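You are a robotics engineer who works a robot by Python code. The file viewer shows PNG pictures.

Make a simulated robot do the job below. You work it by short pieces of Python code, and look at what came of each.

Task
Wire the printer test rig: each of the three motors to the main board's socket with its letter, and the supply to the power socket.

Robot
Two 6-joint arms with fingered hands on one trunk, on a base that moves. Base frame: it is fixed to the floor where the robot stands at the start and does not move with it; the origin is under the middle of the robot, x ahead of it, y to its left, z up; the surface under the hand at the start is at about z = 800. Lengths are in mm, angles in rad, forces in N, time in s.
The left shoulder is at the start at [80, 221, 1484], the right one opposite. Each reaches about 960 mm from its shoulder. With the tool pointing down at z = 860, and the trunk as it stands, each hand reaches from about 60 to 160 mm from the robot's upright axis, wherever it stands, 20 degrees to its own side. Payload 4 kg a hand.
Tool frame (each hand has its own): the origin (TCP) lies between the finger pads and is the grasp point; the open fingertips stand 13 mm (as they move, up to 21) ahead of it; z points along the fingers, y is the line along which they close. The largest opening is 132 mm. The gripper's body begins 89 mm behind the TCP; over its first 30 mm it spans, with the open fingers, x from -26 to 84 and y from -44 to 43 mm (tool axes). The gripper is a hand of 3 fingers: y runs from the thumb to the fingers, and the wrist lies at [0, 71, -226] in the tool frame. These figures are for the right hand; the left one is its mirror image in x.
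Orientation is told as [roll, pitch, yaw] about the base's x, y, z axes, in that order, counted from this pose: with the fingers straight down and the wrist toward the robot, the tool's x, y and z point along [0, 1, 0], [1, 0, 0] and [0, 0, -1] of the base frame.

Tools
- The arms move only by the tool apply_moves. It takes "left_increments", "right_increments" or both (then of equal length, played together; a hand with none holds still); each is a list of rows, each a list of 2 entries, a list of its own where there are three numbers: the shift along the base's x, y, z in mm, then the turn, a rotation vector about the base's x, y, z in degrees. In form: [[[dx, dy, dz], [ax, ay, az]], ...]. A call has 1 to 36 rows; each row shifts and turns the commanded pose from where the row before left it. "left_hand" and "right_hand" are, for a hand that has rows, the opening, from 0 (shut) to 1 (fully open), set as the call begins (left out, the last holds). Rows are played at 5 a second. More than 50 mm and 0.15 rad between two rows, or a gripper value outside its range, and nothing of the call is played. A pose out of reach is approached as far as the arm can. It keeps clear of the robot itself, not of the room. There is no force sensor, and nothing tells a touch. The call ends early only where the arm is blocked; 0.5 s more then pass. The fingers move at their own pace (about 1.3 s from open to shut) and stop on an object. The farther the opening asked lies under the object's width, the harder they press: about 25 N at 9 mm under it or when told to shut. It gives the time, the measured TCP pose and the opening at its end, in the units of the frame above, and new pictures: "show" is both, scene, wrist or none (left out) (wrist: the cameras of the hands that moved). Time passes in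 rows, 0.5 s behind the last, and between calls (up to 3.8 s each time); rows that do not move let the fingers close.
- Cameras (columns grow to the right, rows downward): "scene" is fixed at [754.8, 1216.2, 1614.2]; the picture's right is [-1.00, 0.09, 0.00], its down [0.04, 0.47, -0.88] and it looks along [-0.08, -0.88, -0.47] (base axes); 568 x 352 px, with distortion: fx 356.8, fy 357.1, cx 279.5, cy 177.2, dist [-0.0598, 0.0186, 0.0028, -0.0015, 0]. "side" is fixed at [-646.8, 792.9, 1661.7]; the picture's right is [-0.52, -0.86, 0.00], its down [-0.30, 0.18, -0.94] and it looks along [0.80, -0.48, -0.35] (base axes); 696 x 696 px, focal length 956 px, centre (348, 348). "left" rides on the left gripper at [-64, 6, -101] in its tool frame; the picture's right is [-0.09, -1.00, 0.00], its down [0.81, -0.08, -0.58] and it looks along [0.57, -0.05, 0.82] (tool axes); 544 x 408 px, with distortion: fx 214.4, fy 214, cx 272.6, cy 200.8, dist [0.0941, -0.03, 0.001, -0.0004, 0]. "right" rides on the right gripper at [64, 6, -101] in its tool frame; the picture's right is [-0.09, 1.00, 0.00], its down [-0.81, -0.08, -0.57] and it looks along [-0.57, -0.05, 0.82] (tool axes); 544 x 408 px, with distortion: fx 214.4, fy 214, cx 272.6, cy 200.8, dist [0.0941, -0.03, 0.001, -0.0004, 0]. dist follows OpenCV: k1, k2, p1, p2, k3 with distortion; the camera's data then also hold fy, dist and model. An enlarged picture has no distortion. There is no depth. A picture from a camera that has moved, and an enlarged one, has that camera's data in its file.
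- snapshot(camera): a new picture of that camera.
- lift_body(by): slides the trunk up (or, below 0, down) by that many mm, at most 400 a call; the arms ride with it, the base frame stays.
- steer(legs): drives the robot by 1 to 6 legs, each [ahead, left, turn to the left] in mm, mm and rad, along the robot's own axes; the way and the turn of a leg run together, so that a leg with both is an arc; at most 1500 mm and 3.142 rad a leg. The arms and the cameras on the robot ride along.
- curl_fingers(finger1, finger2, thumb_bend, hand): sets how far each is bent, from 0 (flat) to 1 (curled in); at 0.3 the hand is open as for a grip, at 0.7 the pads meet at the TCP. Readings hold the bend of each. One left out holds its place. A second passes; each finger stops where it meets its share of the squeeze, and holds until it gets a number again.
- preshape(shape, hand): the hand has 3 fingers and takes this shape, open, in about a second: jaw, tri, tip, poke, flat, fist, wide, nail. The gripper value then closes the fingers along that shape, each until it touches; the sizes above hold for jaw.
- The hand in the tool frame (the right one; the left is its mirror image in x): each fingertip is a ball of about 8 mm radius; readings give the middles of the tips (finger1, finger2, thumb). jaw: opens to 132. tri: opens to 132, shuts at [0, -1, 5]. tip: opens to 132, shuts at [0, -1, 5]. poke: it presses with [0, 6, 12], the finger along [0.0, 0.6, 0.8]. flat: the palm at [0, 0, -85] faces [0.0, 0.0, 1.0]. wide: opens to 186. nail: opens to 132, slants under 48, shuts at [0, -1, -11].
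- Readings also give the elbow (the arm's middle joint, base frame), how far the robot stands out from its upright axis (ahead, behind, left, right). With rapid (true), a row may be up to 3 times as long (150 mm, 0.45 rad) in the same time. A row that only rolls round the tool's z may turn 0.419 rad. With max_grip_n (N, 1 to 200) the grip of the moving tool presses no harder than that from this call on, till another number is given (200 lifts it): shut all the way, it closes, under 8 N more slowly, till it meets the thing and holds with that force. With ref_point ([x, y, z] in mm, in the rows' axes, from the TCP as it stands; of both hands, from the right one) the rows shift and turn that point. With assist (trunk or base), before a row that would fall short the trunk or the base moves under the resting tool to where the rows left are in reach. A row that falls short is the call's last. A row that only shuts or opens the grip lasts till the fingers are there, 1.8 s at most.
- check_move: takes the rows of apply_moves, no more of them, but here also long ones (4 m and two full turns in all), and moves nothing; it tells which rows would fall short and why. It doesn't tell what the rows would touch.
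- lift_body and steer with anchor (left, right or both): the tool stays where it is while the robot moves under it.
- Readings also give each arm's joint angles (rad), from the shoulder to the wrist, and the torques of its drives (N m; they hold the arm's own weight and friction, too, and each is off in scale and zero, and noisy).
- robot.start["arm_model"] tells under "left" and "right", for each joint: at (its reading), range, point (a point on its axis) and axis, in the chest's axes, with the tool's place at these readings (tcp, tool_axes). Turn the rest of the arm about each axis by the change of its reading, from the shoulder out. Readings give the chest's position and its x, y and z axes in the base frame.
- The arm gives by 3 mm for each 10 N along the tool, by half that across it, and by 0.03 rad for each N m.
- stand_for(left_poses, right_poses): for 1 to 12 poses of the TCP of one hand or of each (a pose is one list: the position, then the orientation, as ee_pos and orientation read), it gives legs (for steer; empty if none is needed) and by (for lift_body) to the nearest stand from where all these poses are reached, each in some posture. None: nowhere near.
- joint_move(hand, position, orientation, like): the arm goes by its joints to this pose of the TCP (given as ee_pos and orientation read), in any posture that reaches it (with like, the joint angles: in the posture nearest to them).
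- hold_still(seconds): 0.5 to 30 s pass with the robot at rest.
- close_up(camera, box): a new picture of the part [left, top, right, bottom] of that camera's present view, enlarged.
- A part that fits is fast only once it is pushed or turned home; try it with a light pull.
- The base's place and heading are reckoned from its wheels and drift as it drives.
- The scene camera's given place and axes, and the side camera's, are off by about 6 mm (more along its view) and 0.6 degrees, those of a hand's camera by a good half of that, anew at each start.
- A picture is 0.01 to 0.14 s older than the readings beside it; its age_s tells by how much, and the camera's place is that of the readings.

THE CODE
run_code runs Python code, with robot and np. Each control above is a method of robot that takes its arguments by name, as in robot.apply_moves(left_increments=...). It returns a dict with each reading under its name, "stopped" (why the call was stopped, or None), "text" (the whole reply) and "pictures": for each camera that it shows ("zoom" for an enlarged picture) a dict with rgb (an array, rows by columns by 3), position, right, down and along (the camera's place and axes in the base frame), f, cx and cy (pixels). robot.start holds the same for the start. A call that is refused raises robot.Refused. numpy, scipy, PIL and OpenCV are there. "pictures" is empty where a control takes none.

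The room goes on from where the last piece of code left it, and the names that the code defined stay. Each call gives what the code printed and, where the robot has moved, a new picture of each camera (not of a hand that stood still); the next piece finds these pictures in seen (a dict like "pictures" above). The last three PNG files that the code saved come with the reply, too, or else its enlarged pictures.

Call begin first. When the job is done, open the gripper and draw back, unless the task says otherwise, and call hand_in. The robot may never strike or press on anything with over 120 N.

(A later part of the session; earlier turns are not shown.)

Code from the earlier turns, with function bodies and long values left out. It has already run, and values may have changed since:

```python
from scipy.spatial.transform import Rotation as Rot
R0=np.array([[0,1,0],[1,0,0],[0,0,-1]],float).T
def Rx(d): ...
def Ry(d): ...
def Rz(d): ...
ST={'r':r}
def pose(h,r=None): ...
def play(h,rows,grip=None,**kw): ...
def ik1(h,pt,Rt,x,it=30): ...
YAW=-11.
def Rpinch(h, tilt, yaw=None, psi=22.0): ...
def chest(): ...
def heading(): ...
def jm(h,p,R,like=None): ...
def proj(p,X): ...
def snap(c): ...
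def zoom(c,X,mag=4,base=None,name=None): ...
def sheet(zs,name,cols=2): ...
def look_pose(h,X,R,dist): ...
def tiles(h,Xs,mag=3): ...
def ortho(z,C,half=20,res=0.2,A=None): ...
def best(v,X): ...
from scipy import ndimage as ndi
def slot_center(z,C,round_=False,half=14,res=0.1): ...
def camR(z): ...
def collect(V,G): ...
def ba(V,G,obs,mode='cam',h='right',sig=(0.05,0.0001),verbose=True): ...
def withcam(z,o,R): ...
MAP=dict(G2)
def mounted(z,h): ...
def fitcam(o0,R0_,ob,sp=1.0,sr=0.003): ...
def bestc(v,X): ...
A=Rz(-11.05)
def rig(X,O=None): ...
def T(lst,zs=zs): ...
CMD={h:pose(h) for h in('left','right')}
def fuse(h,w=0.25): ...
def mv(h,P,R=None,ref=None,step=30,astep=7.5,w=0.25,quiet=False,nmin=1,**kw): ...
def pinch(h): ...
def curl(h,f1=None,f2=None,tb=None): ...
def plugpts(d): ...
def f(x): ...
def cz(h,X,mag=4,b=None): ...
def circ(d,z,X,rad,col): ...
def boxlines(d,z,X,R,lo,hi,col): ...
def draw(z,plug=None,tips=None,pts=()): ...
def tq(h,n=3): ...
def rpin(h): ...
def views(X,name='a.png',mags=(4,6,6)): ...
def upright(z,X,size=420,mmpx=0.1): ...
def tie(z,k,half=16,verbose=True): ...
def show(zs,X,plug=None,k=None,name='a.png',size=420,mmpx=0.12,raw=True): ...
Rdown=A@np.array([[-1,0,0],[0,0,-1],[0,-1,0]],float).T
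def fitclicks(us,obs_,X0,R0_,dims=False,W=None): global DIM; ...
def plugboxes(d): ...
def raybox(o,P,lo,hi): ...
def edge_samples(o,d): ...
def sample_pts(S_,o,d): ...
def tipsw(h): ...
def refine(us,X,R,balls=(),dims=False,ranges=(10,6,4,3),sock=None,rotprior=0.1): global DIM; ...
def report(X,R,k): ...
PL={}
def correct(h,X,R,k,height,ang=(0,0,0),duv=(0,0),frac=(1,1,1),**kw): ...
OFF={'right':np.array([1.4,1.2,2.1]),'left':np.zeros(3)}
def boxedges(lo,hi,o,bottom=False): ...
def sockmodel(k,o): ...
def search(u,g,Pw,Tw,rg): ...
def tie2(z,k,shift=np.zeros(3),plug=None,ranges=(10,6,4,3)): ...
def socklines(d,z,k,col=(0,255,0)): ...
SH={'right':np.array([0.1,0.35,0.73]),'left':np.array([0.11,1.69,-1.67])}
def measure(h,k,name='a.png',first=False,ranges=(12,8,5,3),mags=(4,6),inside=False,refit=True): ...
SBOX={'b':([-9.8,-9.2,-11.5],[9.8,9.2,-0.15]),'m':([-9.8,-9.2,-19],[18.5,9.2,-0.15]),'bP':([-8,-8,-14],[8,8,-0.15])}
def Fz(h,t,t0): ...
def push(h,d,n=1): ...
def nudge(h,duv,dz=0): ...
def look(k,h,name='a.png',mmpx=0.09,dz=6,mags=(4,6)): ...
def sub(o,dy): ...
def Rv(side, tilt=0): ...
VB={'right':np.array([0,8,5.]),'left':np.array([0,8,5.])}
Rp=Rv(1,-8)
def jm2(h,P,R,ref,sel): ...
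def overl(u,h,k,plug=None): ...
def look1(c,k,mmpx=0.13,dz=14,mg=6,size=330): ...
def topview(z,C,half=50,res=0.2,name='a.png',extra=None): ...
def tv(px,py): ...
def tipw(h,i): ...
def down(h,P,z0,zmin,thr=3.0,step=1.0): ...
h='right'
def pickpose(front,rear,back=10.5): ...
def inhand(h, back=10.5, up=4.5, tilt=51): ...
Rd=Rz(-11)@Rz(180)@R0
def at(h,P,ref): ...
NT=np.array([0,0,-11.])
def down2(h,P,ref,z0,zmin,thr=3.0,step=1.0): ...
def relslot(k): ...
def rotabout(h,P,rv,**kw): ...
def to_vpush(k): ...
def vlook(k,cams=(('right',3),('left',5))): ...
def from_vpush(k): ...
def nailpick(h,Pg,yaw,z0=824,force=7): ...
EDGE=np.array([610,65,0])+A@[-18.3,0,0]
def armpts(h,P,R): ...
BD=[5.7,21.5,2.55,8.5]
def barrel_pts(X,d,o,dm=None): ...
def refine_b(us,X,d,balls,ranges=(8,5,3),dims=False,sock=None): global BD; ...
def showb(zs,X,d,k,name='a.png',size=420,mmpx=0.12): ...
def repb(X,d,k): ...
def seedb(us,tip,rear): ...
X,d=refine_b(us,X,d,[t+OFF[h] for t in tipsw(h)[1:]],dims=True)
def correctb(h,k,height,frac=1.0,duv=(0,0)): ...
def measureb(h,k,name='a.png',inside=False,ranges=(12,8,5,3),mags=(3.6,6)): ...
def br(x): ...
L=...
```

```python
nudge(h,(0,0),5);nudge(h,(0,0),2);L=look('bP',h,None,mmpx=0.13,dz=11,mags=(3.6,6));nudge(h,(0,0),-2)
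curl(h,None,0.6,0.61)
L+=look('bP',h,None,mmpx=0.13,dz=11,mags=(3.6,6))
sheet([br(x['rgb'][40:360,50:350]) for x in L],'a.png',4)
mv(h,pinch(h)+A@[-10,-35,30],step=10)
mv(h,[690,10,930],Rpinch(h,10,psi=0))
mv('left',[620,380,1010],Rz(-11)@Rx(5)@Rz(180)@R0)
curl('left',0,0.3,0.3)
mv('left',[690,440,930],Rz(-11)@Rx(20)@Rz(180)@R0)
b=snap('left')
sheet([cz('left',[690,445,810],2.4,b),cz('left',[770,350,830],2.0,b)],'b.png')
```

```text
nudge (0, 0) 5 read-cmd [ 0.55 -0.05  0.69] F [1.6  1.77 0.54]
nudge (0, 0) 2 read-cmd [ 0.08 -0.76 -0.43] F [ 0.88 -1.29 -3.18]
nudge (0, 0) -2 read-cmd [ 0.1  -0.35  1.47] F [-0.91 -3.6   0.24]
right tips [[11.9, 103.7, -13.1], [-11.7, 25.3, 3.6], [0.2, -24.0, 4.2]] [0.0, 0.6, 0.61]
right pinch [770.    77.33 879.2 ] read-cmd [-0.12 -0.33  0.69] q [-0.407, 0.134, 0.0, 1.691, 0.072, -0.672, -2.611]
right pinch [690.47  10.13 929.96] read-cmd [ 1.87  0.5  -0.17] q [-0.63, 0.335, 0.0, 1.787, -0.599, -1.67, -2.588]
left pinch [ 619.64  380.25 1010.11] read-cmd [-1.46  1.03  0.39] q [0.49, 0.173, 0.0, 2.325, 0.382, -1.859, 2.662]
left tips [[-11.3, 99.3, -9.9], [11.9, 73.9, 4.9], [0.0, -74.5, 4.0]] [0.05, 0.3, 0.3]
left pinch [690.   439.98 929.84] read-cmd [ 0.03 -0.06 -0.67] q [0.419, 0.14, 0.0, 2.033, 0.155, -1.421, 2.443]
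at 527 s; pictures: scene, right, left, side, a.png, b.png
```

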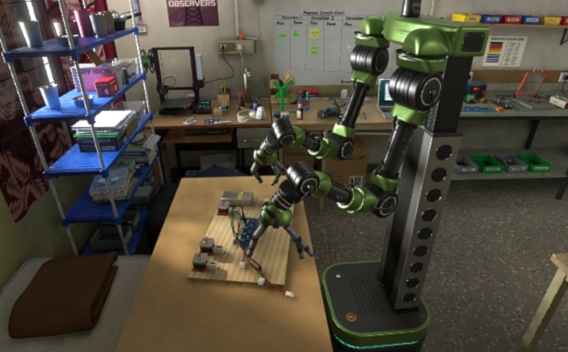

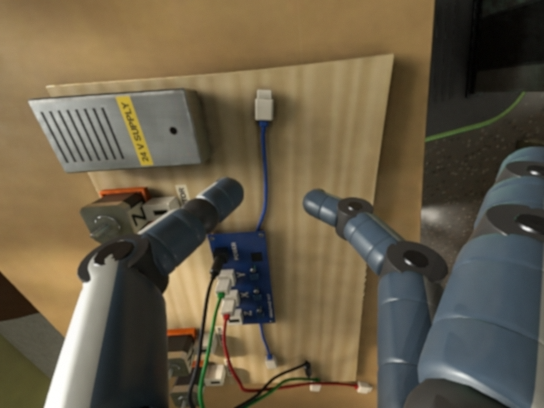

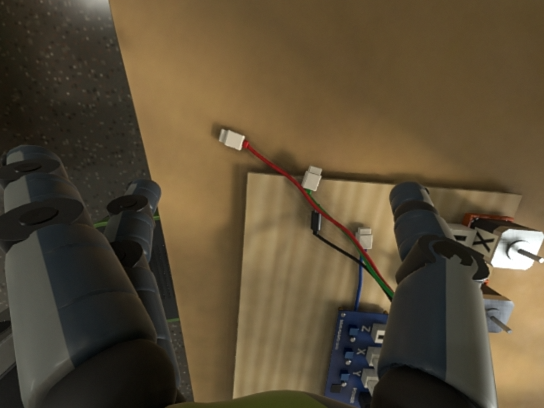

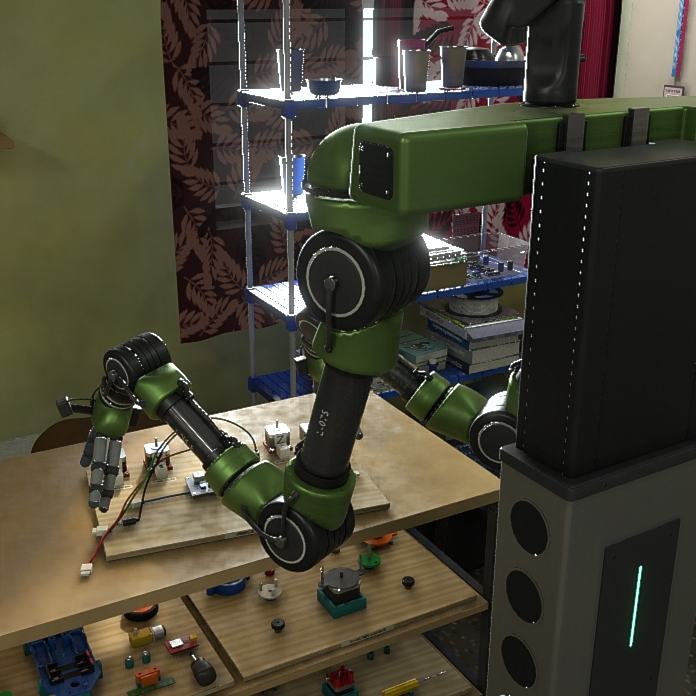

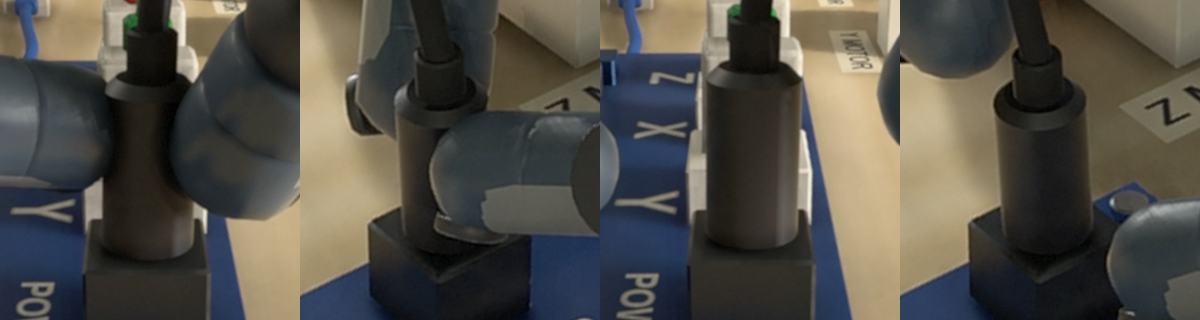

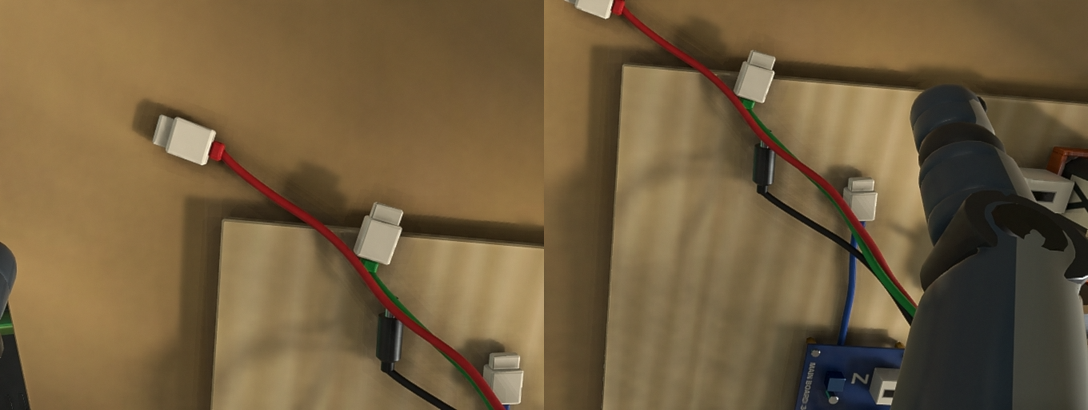

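```python
def colmask(rgb,c):
    x=rgb.astype(np.float32);r,g,b=x[...,0],x[...,1],x[...,2];s=r+g+b+1
    if c=='red': return (r>1.9*g)&(r>1.9*b)&(r>50)
    if c=='green': return (g>1.35*r)&(g>1.25*b)&(g>30)
    if c=='blue': return (b>1.7*r)&(b>1.3*g)&(b>35)
    return (s<105)&(x.max(2)-x.min(2)<16)
def carve(zs,c,lo,hi,res=1.5,dil=2):
    g=np.stack(np.meshgrid(*[np.arange(a,b,res) for a,b in zip(lo,hi)],indexing='ij'),-1).reshape(-1,3)
    for z in zs:
        m=ndi.binary_dilation(colmask(z['rgb'],c),iterations=dil);uv=np.round(proj(z,g)).astype(int);H,W=m.shape
        ok=(uv[:,0]>=0)&(uv[:,0]<W)&(uv[:,1]>=0)&(uv[:,1]<H);k=np.zeros(len(g),bool);k[ok]=m[uv[ok,1],uv[ok,0]];g=g[k]
    return g
curl('left',0,0,0)
CV=[];T0=np.array([735,345,850.])
for roll,pit,yw in[(20,0,0),(-15,0,0),(10,-35,0)]:
    R=Rz(-11+yw)@Ry(pit)@Rx(roll)@Rz(180)@R0;p=look_pose('left',T0,R,250)
    mv('left',p,R,ref=[0,0,0]);CV.append(cz('left',T0,1.7))
sheet(CV,'a.png',3)
def profile(g,axis=2,step=10):
    for a in np.arange(np.floor(g[:,axis].min()/step)*step,g[:,axis].max(),step):
        s=g[(g[:,axis]>=a)&(g[:,axis]<a+step)]
        if len(s):print(np.median(s,0),s.std(0).round(1),len(s))
for c in('black','green','red'):
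    g=carve(CV,c,(620,250,800),(830,480,960));print(c,len(g))
    if len(g):profile(g,1,15)
```

```text
left tips [[-11.6, 103.1, -13.4], [12.0, 101.0, -11.2], [-0.5, -104.2, -15.4]] [0.0, 0.02, 0.06]
left pinch [734.24 378.96 967.69] read-cmd [ 1.45 -0.56  1.26] q [0.241, 0.243, 0.0, 2.019, 0.03, -1.494, 2.594]
left pinch [745.72 438.99 927.04] read-cmd [ 0.58 -1.16 -0.16] q [0.592, 0.475, 0.0, 1.541, 0.639, -1.602, 2.615]
left pinch [677.5  410.37 935.28] read-cmd [ 1.22  0.01 -1.24] q [0.675, -0.161, 0.0, 2.152, 0.894, -0.977, 2.168]
black 3716
[777.5 251.5 822.5] [20.7  1.6 40. ] 460
[816.5 260.5 909.5] [20.2  4.6 36.2] 344
[812. 277. 899.] [17.7  4.1 26.1] 331
[801.5 295.  888.5] [16.4  4.2 30.3] 304
[794. 307. 881.] [10.5  4.  39.2] 294
[777.5  319.75 879.5 ] [ 9.3  5.  57.5] 82
[768.5 338.5 837.5] [ 7.8  4.1 20.6] 397
[746.  353.5 825.5] [ 8.9  4.4 26.9] 489
[735.5 368.5 818. ] [ 4.1  4.2 23.4] 670
[734.  380.5 824. ] [1.9 3.6 5.1] 345
green 2227
[825.5 253.  918.5] [2.1 1.7 3.8] 99
[824. 262. 914.] [2.3 4.4 4.7] 296
[819.5 277.  905. ] [1.9 4.2 5.4] 287
[813.5 292.  893. ] [3.3 4.3 5.9] 290
[800.  308.5 879.5] [4.4 4.3 6.5] 413
[788.  322.  867.5] [3.6 4.3 6.6] 435
[780.5 337.  857. ] [2.4 4.2 4.7] 260
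[776. 346. 854.] [1.  0.9 2. ] 14
[764.  367.  828.5] [1.5 1.8 2.1] 31
[731.  413.5 821. ] [1.9 2.1 3. ] 102
red 3636
[804.5  252.25 887.  ] [2.7 1.7 3.6] 110
[806.  262.  885.5] [2.9 4.3 3.8] 270
[807.5 275.5 884. ] [2.2 4.  3.6] 150
[807.5  286.   883.25] [0.  0.  0.8] 2
[789.5 326.5 861.5] [1.6 2.3 2.5] 64
[783.5 338.5 857. ] [2.5 4.3 4.2] 238
[776.  352.  849.5] [2.8 4.3 4.3] 268
[765.5 368.5 842. ] [4.2 4.3 4.5] 302
[750.5 382.  834.5] [5.8 4.3 4.8] 424
[735.5 397.  828.5] [3.7 4.3 4.5] 332
[725.  413.5 822.5] [3.2 4.4 4.2] 292
[713.  428.5 816.5] [4.7 4.3 4.4] 366
[696.5  442.75 812.  ] [5.9 4.2 4.6] 508
[681.5 455.5 809. ] [4.3 3.6 3.8] 310
at 533 s; pictures: scene, left, side, a.png
```

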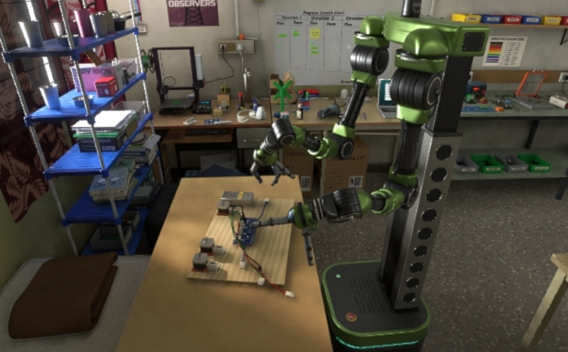

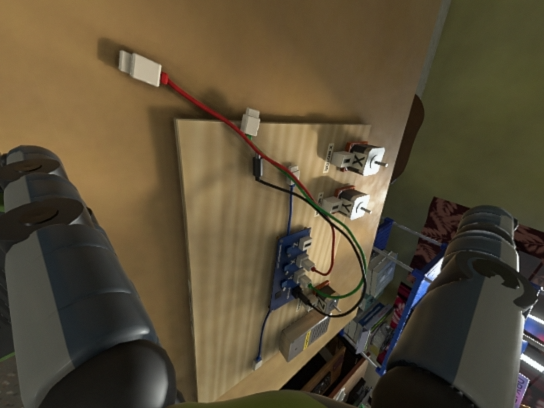

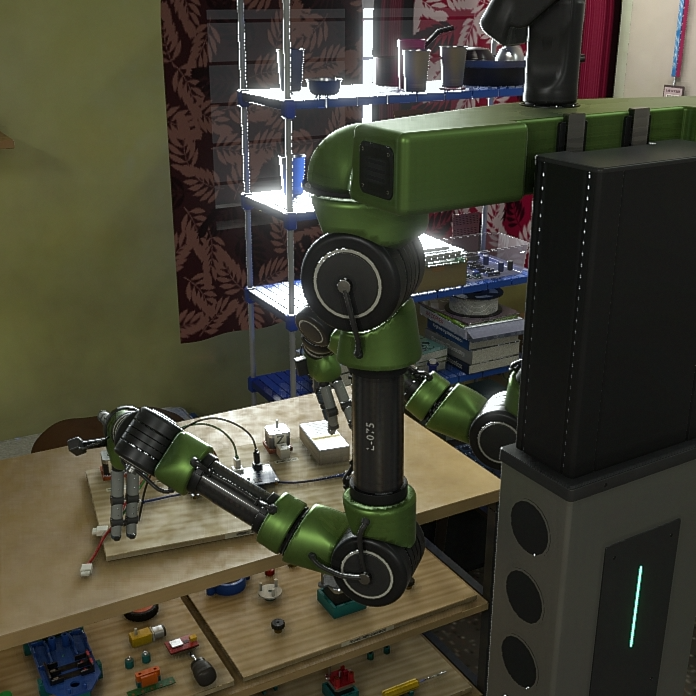

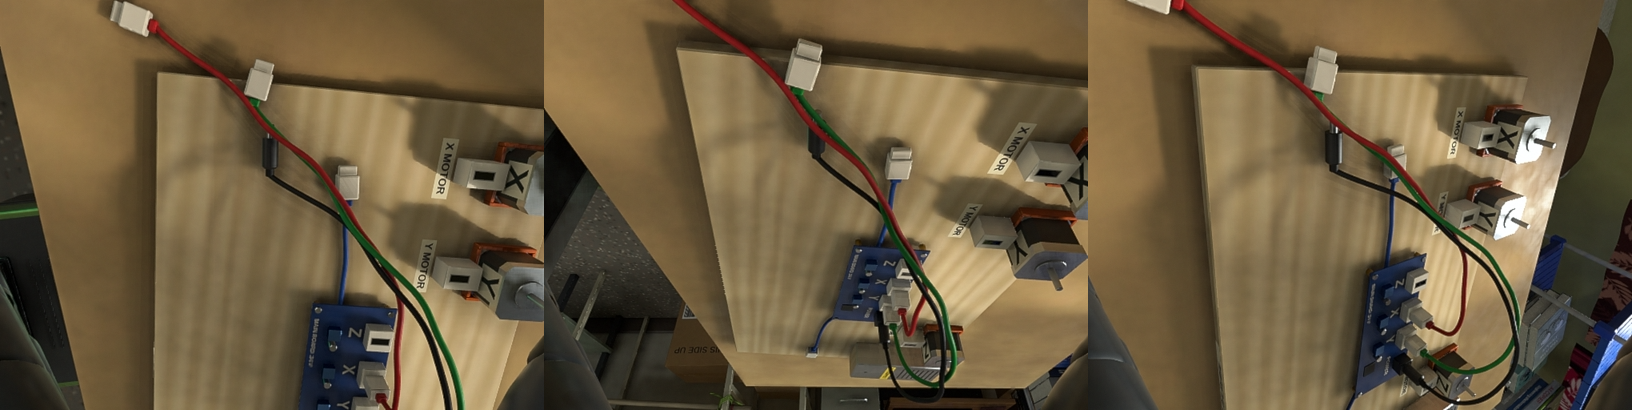

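```python
curl('left',0.3,0.3,0.3)
mv('left',[660,450,1030],Rz(-11)@Rx(10)@Rz(180)@R0)
curl('right',0.3,0.3,0.3)
mv('right',[680,0,1040],Rz(-11)@Rx(-5)@Rz(180)@R0)
r=robot.steer(legs=[[0,200,0]]);ST['r']=r;print(r['stopped'],r['robot x, y, heading'],r['chest position'])
CMD={h_:pose(h_) for h_ in('left','right')}
def register(c,keys,mag=3.5):
    global MAP,A,YAW,Rdown,Rp,Rd,EDGE
    b=snap(c);ob=[]
    for k in keys:
        z=cz(c,MAP[k],mag,b);X,s=slot_center(z,MAP[k],k in('bP','sup'),half=24);print(k,round(s,2),X-MAP[k])
        if s>0.8: ob.append((MAP[k],X))
    P=np.array([o[0] for o in ob])[:,:2];Q=np.array([o[1] for o in ob])[:,:2];pc,qc=P.mean(0),Q.mean(0)
    a=np.degrees(np.arctan2(np.cross(P-pc,Q-qc).sum(),((P-pc)*(Q-qc)).sum()));print('yaw',a,'shift',qc-pc)
    Rr=Rz(a);f=lambda X:Rr@(X-np.r_[pc,0])+np.r_[qc,0]
    MAP={k:f(v) for k,v in MAP.items()};EDGE=f(EDGE);A=Rr@A;YAW+=a;Rdown=Rr@Rdown;Rd=Rr@Rd;Rp=Rr@Rp
mv('right',[800,200,1020],Rz(-11)@Rx(-20)@Rz(180)@R0)
register('right',['mZ','bZ','mY','mX'])
```

```text
left tips [[-11.9, 73.6, 4.5], [12.5, 78.9, 3.0], [0.1, -76.6, 3.2]] [0.3, 0.25, 0.24]
left pinch [ 659.83  449.75 1030.06] read-cmd [-0.67 -1.    0.23] q [0.559, 0.325, 0.0, 2.166, 0.365, -1.831, 2.541]
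right tips [[11.3, 74.0, 4.3], [-11.9, 68.3, 7.2], [0.2, -74.9, 4.4]] [0.3, 0.34, 0.3]
right pinch [ 680.18    0.09 1040.37] read-cmd [0.76 0.37 1.49] q [-0.592, 0.443, 0.0, 2.012, -0.555, -1.908, -2.733]
None [168.0, 198.3, -0.005] [168.5, 194.5, 1354.7]
right pinch [ 800.34  199.84 1020.48] read-cmd [ 1.37 -0.64  1.93] q [-0.562, 0.714, 0.0, 1.405, -0.688, -1.691, -2.763]
mZ 0.98 [-0.48 -6.38  0.  ]
bZ 0.83 [-0.18 -6.94  0.  ]
mY 0.98 [-0.12 -7.16  0.  ]
mX 0.98 [ 0.02 -7.49  0.  ]
yaw -0.12302490966118083 shift [-0.19 -6.99]
at 543 s; pictures: scene, right, left, side, 1013_zoom.png, 1014_zoom.png, 1015_zoom.png
```

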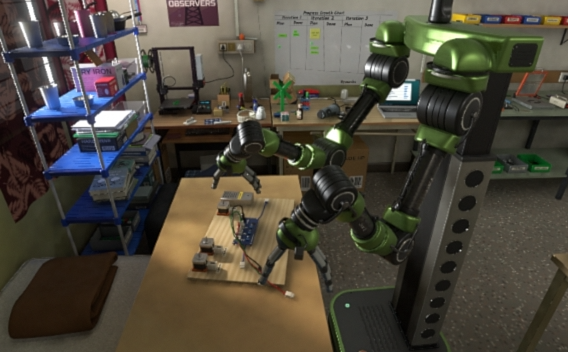

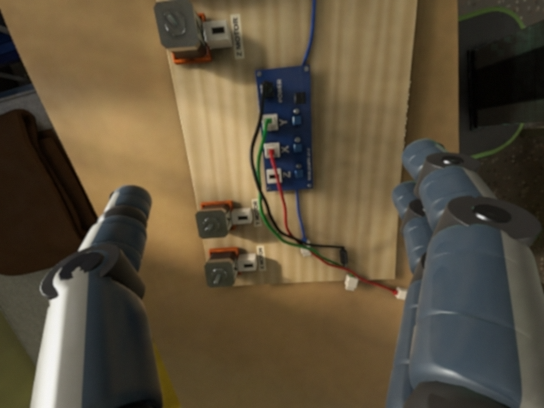

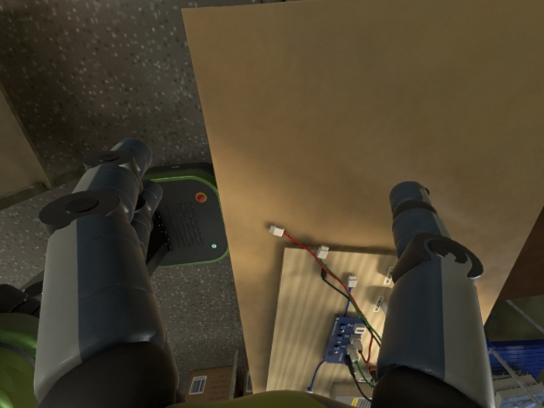

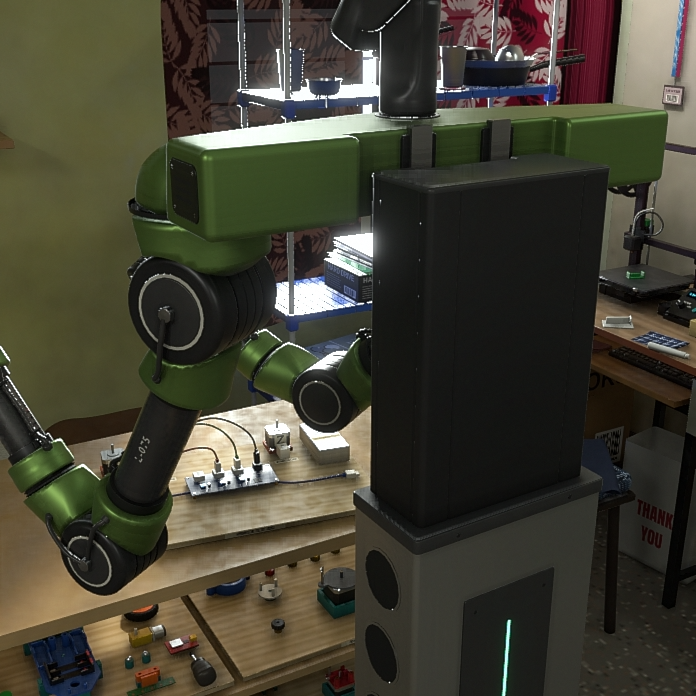

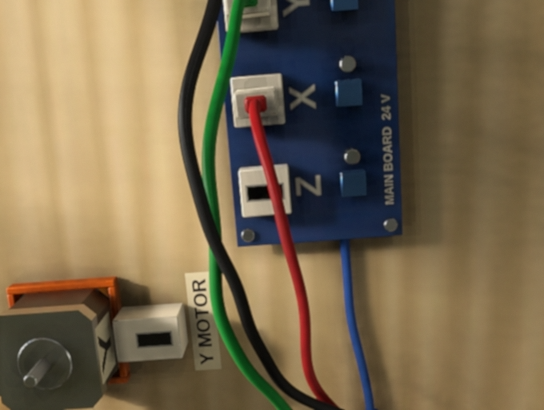

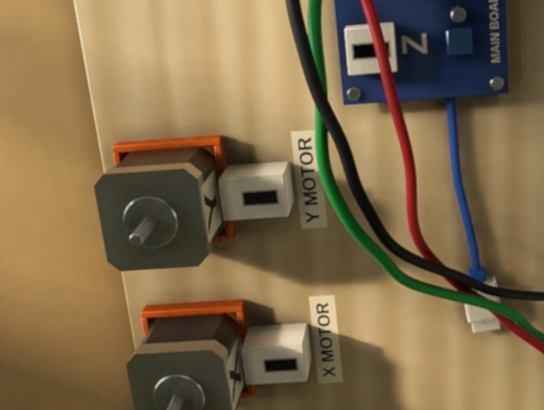

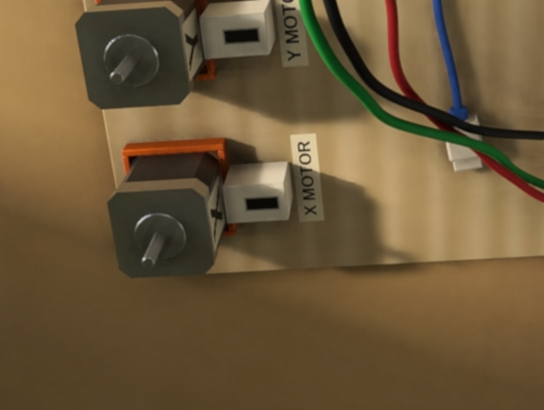

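```python
h='right'
T0=np.array([805,165,930.]);CV=[]
curl(h,0.1,0.1,0.1)
for roll,pit,yw in[(-20,0,0),(-10,-35,0),(10,-15,0)]:
    R=Rz(-11+yw)@Ry(pit)@Rx(roll)@Rz(180)@R0;p=look_pose(h,T0,R,230)
    mv(h,p,R,ref=[0,0,0]);CV.append(cz(h,T0,1.8))
sheet(CV,'a.png',3)
for c in('black','green'):
    g=carve(CV,c,(760,90,885),(850,260,990),res=1.2);print(c,len(g))
    if len(g):profile(g,1,12)
```

```text
right tips [[12.1, 93.6, -5.4], [-11.6, 93.9, -5.4], [0.4, -95.8, -7.6]] [0.11, 0.1, 0.04]
right pinch [ 793.22  135.04 1027.78] read-cmd [ 0.34 -0.51  0.47] q [-0.468, 0.628, 0.0, 1.588, -0.649, -1.717, -2.883]
right pinch [ 740.35  129.   1001.04] read-cmd [1.48 1.17 0.68] q [-0.623, 0.122, 0.0, 2.049, -0.986, -1.239, -2.501]
right pinch [767.08  94.77 995.15] read-cmd [-1.05  0.08  0.92] q [-0.255, 0.22, 0.0, 2.082, -0.237, -1.351, -2.717]
black 3105
[790.  115.2 892.2] [11.1  2.6 21.9] 272
[793.6 124.8 904.2] [ 7.   3.5 12.1] 342
[797.2 136.8 913.8] [1.6 3.4 4.3] 234
[802.  150.  923.4] [11.8  3.4 20.9] 245
[809.2 162.  928.2] [15.   3.4 20.6] 205
[816.4 172.8 930.6] [12.   3.4 10.4] 189
[820.  184.8 930.6] [1.3 3.5 3.2] 213
[821.2 198.  931.8] [1.5 3.4 3. ] 249
[821.2 208.8 930.6] [1.6 3.5 3.1] 253
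[820.  222.  928.2] [9.7 3.4 7.5] 275
[820.  232.8 924.6] [7.9 3.6 6. ] 244
[820.  244.8 918.6] [1.7 3.4 2.8] 239
[818.8 255.6 912.6] [1.5 2.4 2.6] 145
green 3883
[792.4 142.8 885. ] [0. 0. 0.] 1
[798.4 152.4 889.8] [2.1 2.6 4.7] 302
[803.2 160.8 900.6] [2.2 3.4 7.1] 607
[810.4 174.  911.4] [2.5 3.5 6.2] 588
[815.2 184.8 918.6] [2.  3.5 5.2] 492
[818.8 198.  922.2] [2.2 3.3 5.5] 582
[820.  206.4 924. ] [1.6 2.7 4. ] 208
[824.8 222.  924.6] [2.  3.7 3.9] 178
[827.2 234.  922.2] [2.2 3.4 3.1] 341
[827.2 244.8 918.6] [2.5 3.4 3.2] 367
[824.8 255.6 915. ] [2.6 2.4 2.8] 217
at 548 s; pictures: scene, right, side, a.png
```

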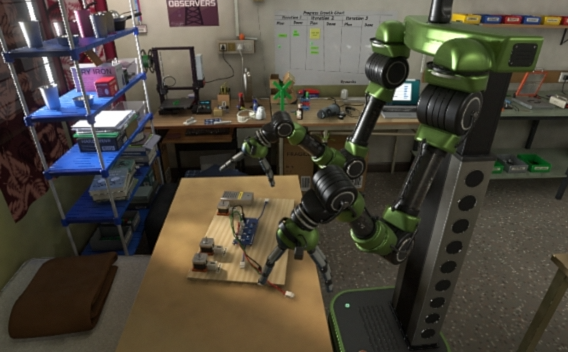

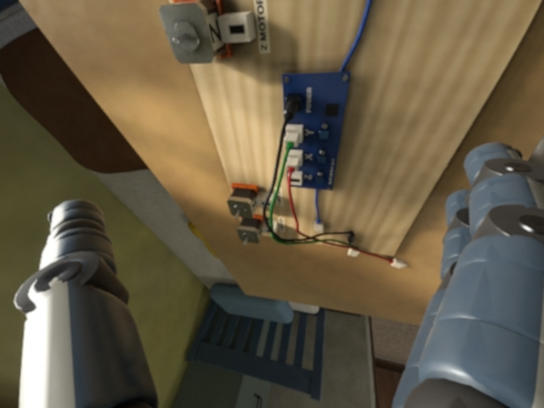

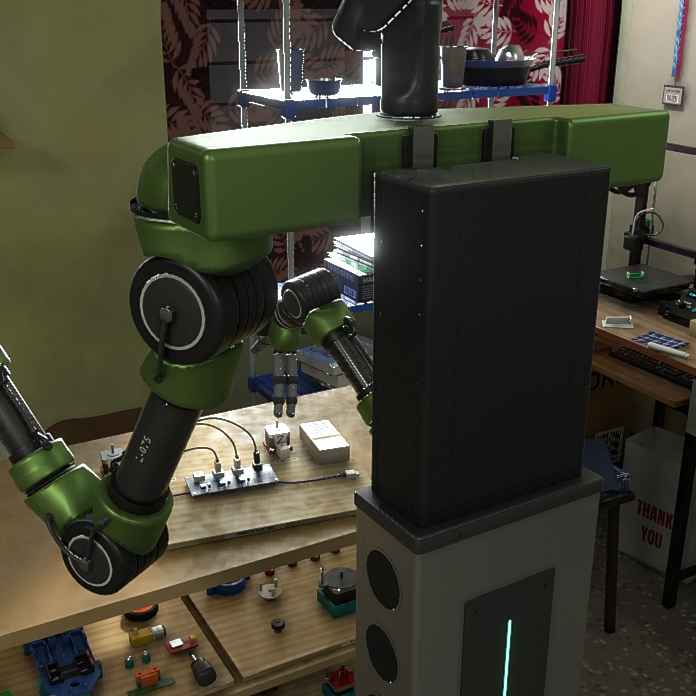

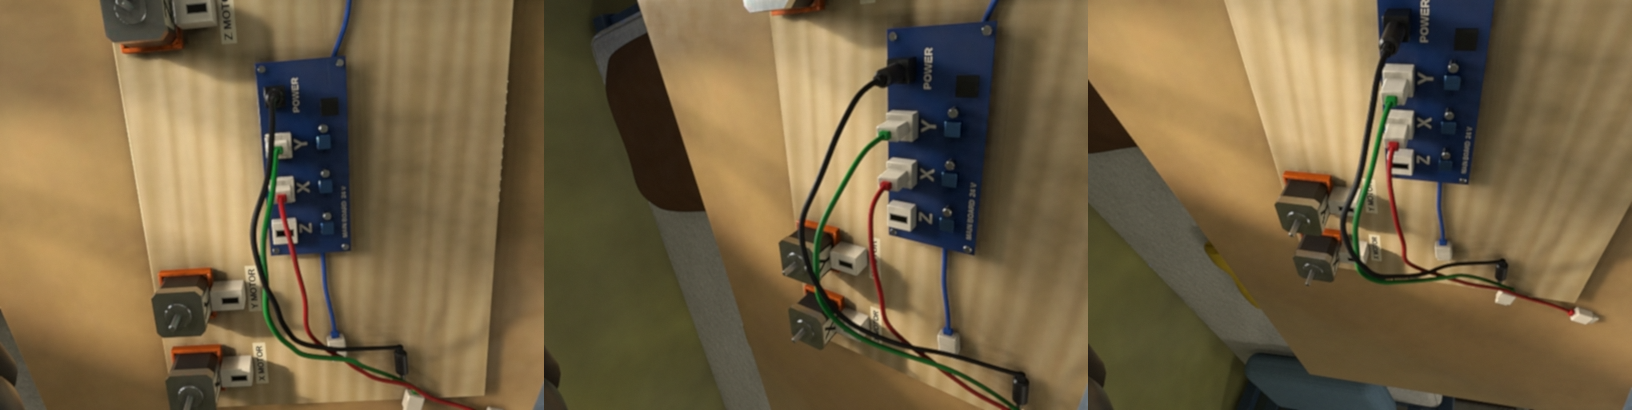

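```python
r=robot.preshape(shape='jaw',hand=h);ST['r']=r
r=play(h,[[[0,0,0],[0,0,0]]],grip=0.3)
JT=np.array([0,0,5.])
Rh=Rz(-28)@Rx(22)@Rz(180)@R0
Ph=np.array([797,138,899.])
mv(h,Ph-60*Rh[:,2],Rh,ref=JT)
mv(h,Ph,ref=JT,step=12)
L=[cz(h,Ph,1.6)['rgb']]
r=play(h,[[[0,0,0],[0,0,0]]],grip=0.0,max_grip_n=5);print(r['right_opening'])
mv(h,Ph+[-15,0,25],ref=JT,step=10)
L.append(cz(h,(272,220),1.6)['rgb']);sheet(L,'a.png')
```

```text
right pinch [788.76 122.65 956.86] read-cmd [-0.97 -1.3  -1.17] q [-0.229, 0.293, 0.0, 1.883, -0.206, -1.417, -2.34]
right pinch [799.49 142.88 901.46] read-cmd [-0.22  0.25 -0.24] q [-0.267, 0.271, 0.0, 1.737, -0.239, -1.262, -2.272]
0.0
right pinch [784.89 142.61 926.24] read-cmd [ 1.37 -0.85 -1.14] q [-0.274, 0.26, 0.0, 1.829, -0.241, -1.34, -2.283]
at 559 s; pictures: scene, right, side, a.png
```

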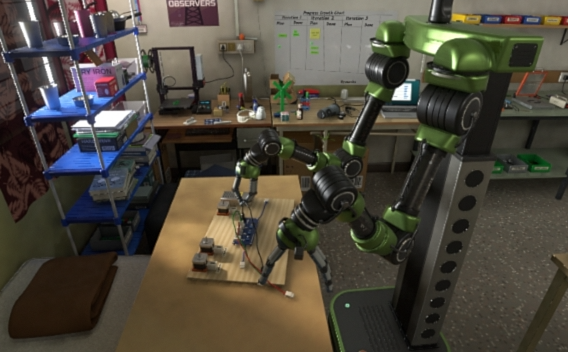

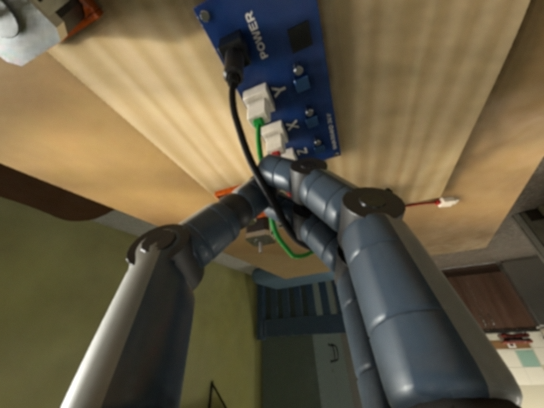

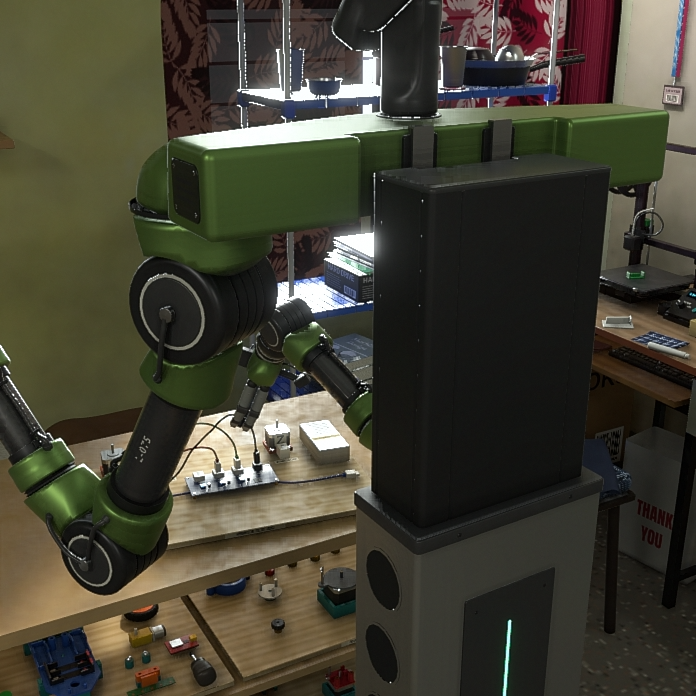

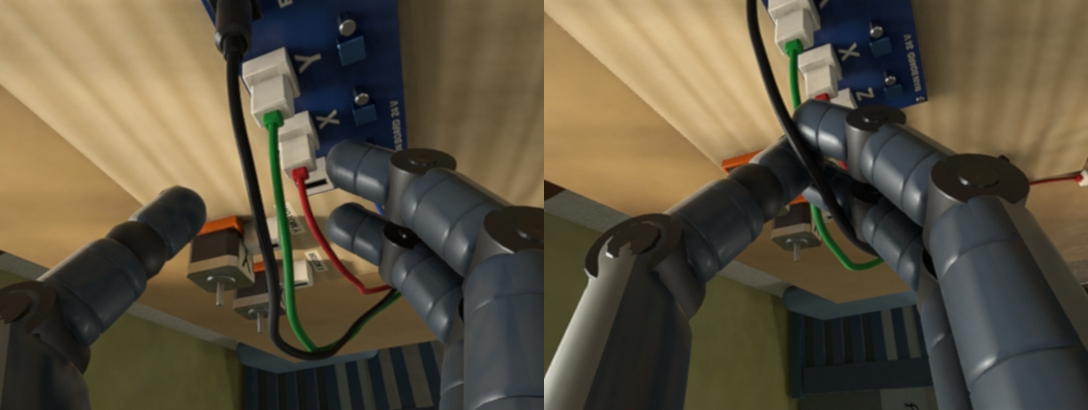

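```python
import inspect
print(MAP, OFF, EDGE, NT, JT, VB)
s=snap('scene'); d=snap('side')
from PIL import Image
Image.fromarray(s['rgb']).save('a.png'); Image.fromarray(d['rgb']).save('b.png')
r=snap('right'); Image.fromarray(r['rgb']).save('c.png')
```

```text
{'bP': array([787.61, 105.04, 835.63]), 'bY': array([795.04, 142.83, 832.61]), 'bX': array([802.14, 178.63, 832.59]), 'bZ': array([809.22, 214.48, 832.6 ]), 'mZ': array([826.23,  29.31, 832.63]), 'mY': array([872.58, 262.98, 832.6 ]), 'mX': array([888.4 , 342.66, 832.7 ]), 'sup': array([767.28, -44.56, 844.73])} {'right': array([0.5, 0.7, 1. ]), 'left': array([0., 0., 0.])} [591.53  62.07   0.  ] [  0.   0. -11.] [0. 0. 5.] {'right': array([0., 8., 5.]), 'left': array([0., 8., 5.])}
at 560 s; pictures: a.png, b.png, c.png
```

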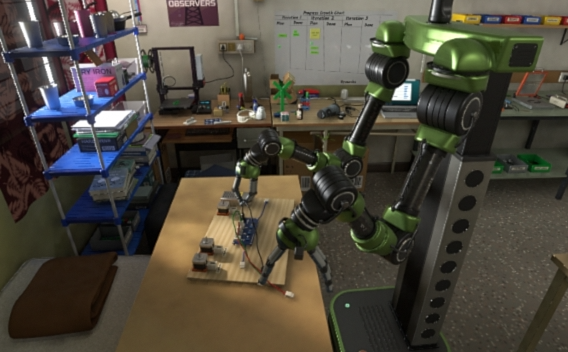

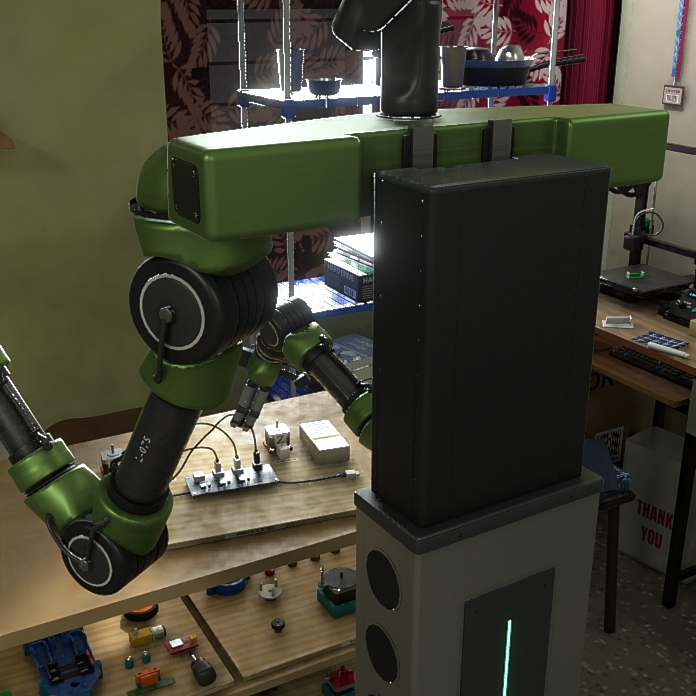

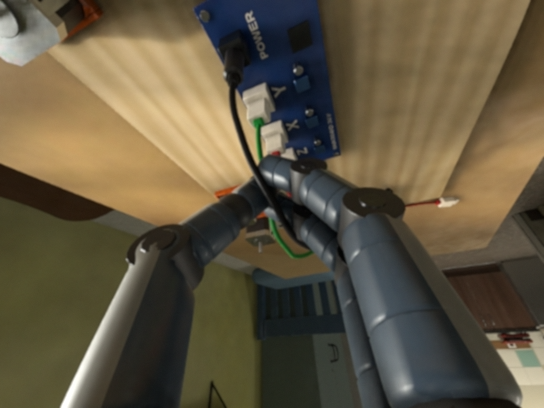

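```python
z1=zoom('scene',[760,220,830],4);z2=zoom('side',[760,220,830],2.6);z3=snap('left')
sheet([z1,z2,z3],'a.png')
```

```text
at 560 s; pictures: a.png
```

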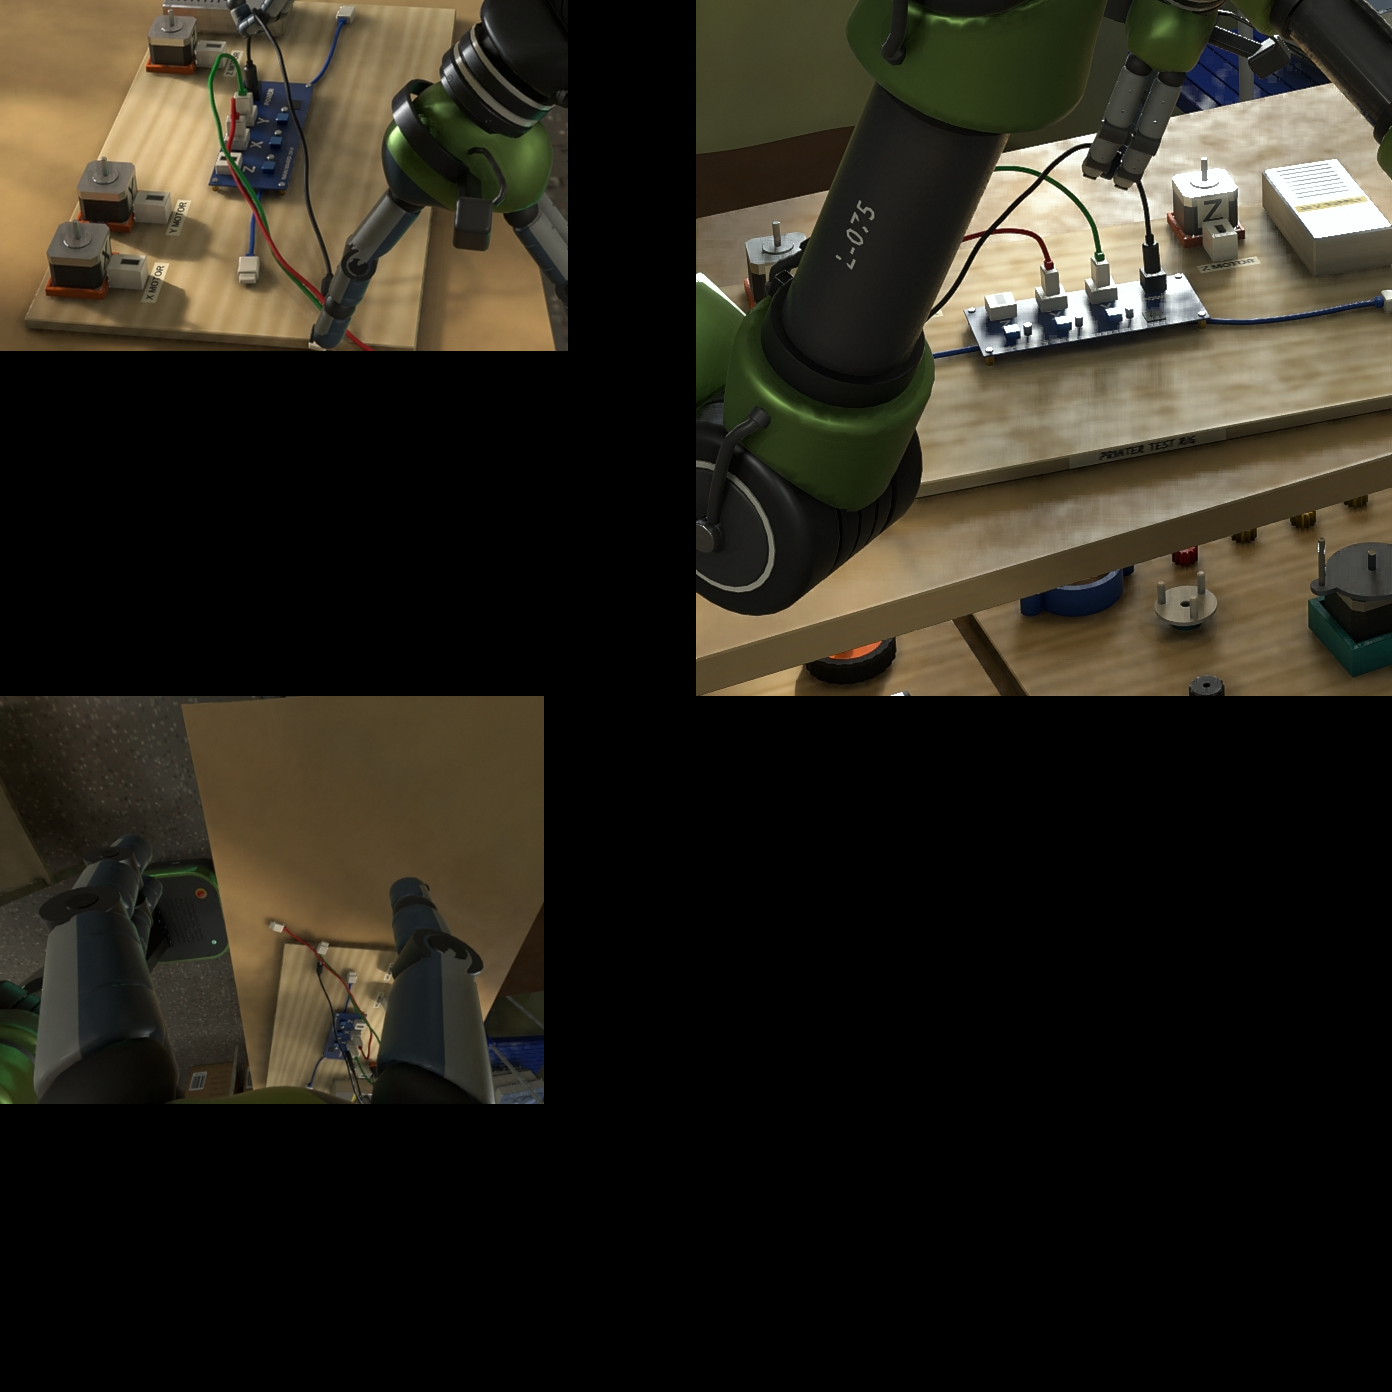

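```python
h='right'
mv(h,[720,130,930],ref=JT,step=12)
z1=zoom('scene',[730,220,830],4);z2=zoom('side',[730,220,830],2.6);z3=cz('left',[730,330,815],3);z4=snap('right')
sheet([z1,z3,z2,z4],'a.png')
```

```text
right pinch [722.86 134.86 932.26] read-cmd [ 1.28  0.15 -1.04] q [-0.3, 0.115, 0.0, 2.044, -0.255, -1.412, -2.279]
at 561 s; pictures: scene, right, side, a.png
```

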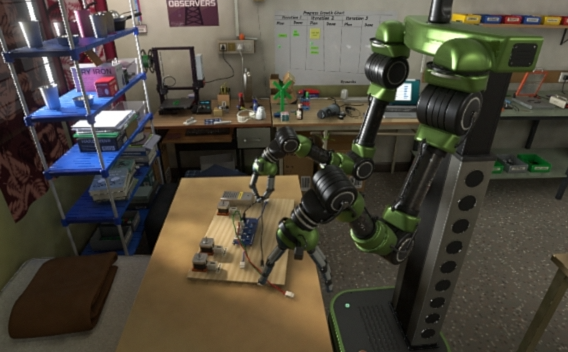

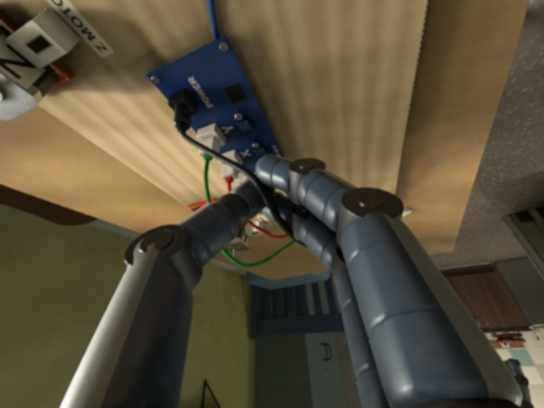

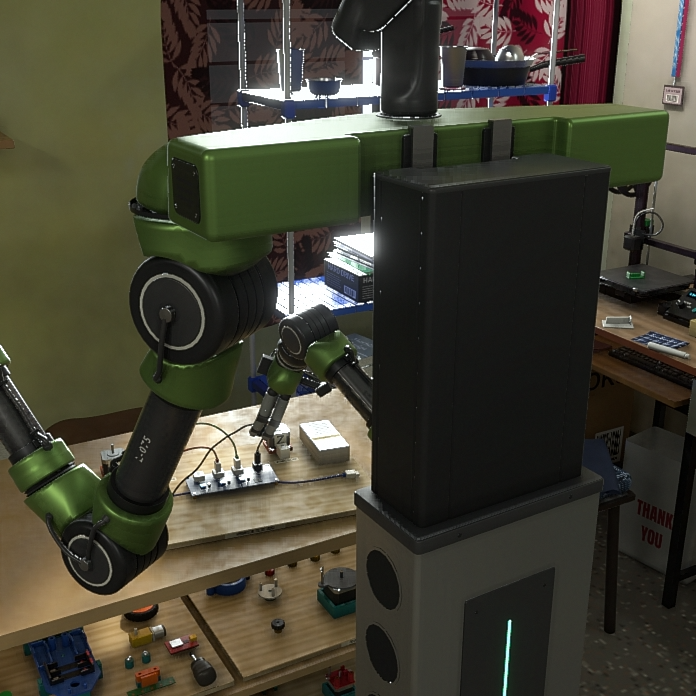

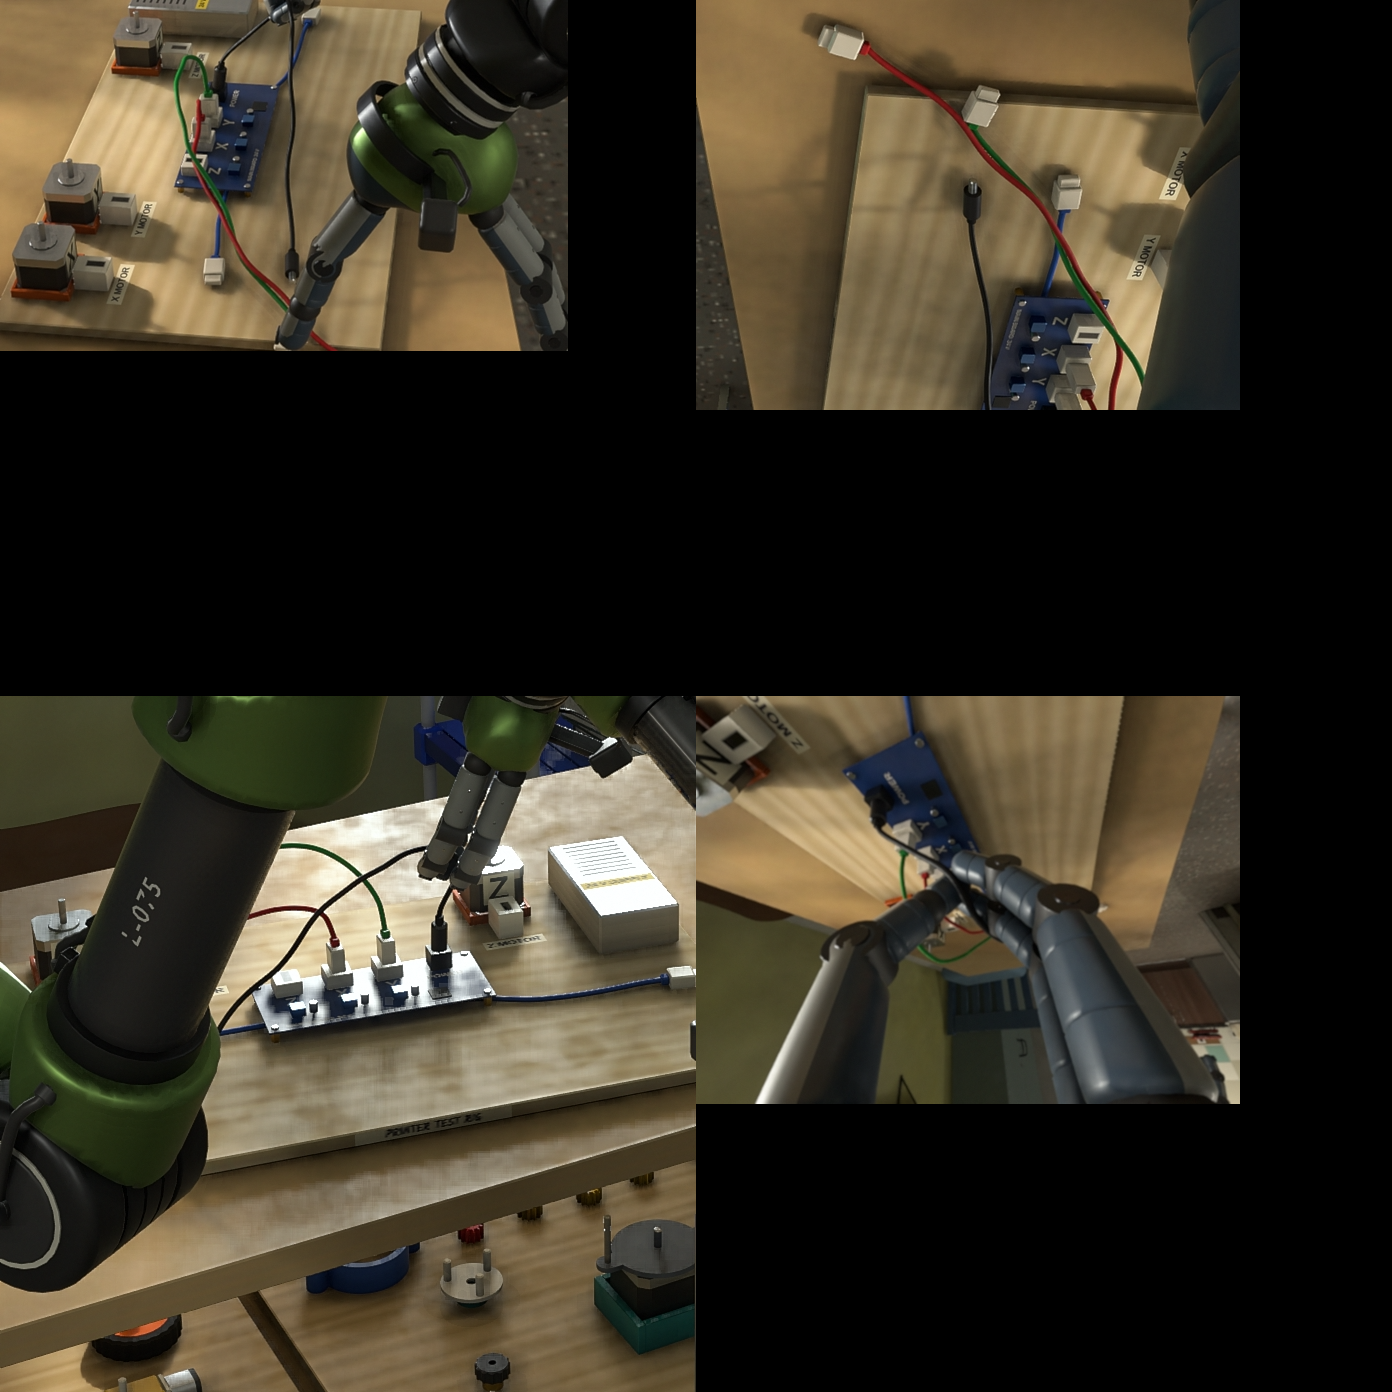

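```python
mv(h,[690,150,975],ref=JT,step=8)
z1=zoom('scene',[700,220,880],4);z3=cz('left',[700,250,850],3)
mv(h,[680,160,1015],ref=JT,step=6)
robot.hold_still(seconds=1.5)
z2=zoom('scene',[700,220,900],4);z4=cz('left',[700,230,880],3)
sheet([z1,z3,z2,z4],'a.png')
```

```text
right pinch [692.71 154.59 977.59] read-cmd [ 0.68 -0.95  0.26] q [-0.374, 0.129, 0.0, 2.18, -0.3, -1.574, -2.265]
right pinch [ 682.48  164.39 1017.11] read-cmd [-0.22 -1.75 -1.64] q [-0.412, 0.19, 0.0, 2.248, -0.328, -1.703, -2.279]
at 569 s; pictures: scene, right, side, a.png
```

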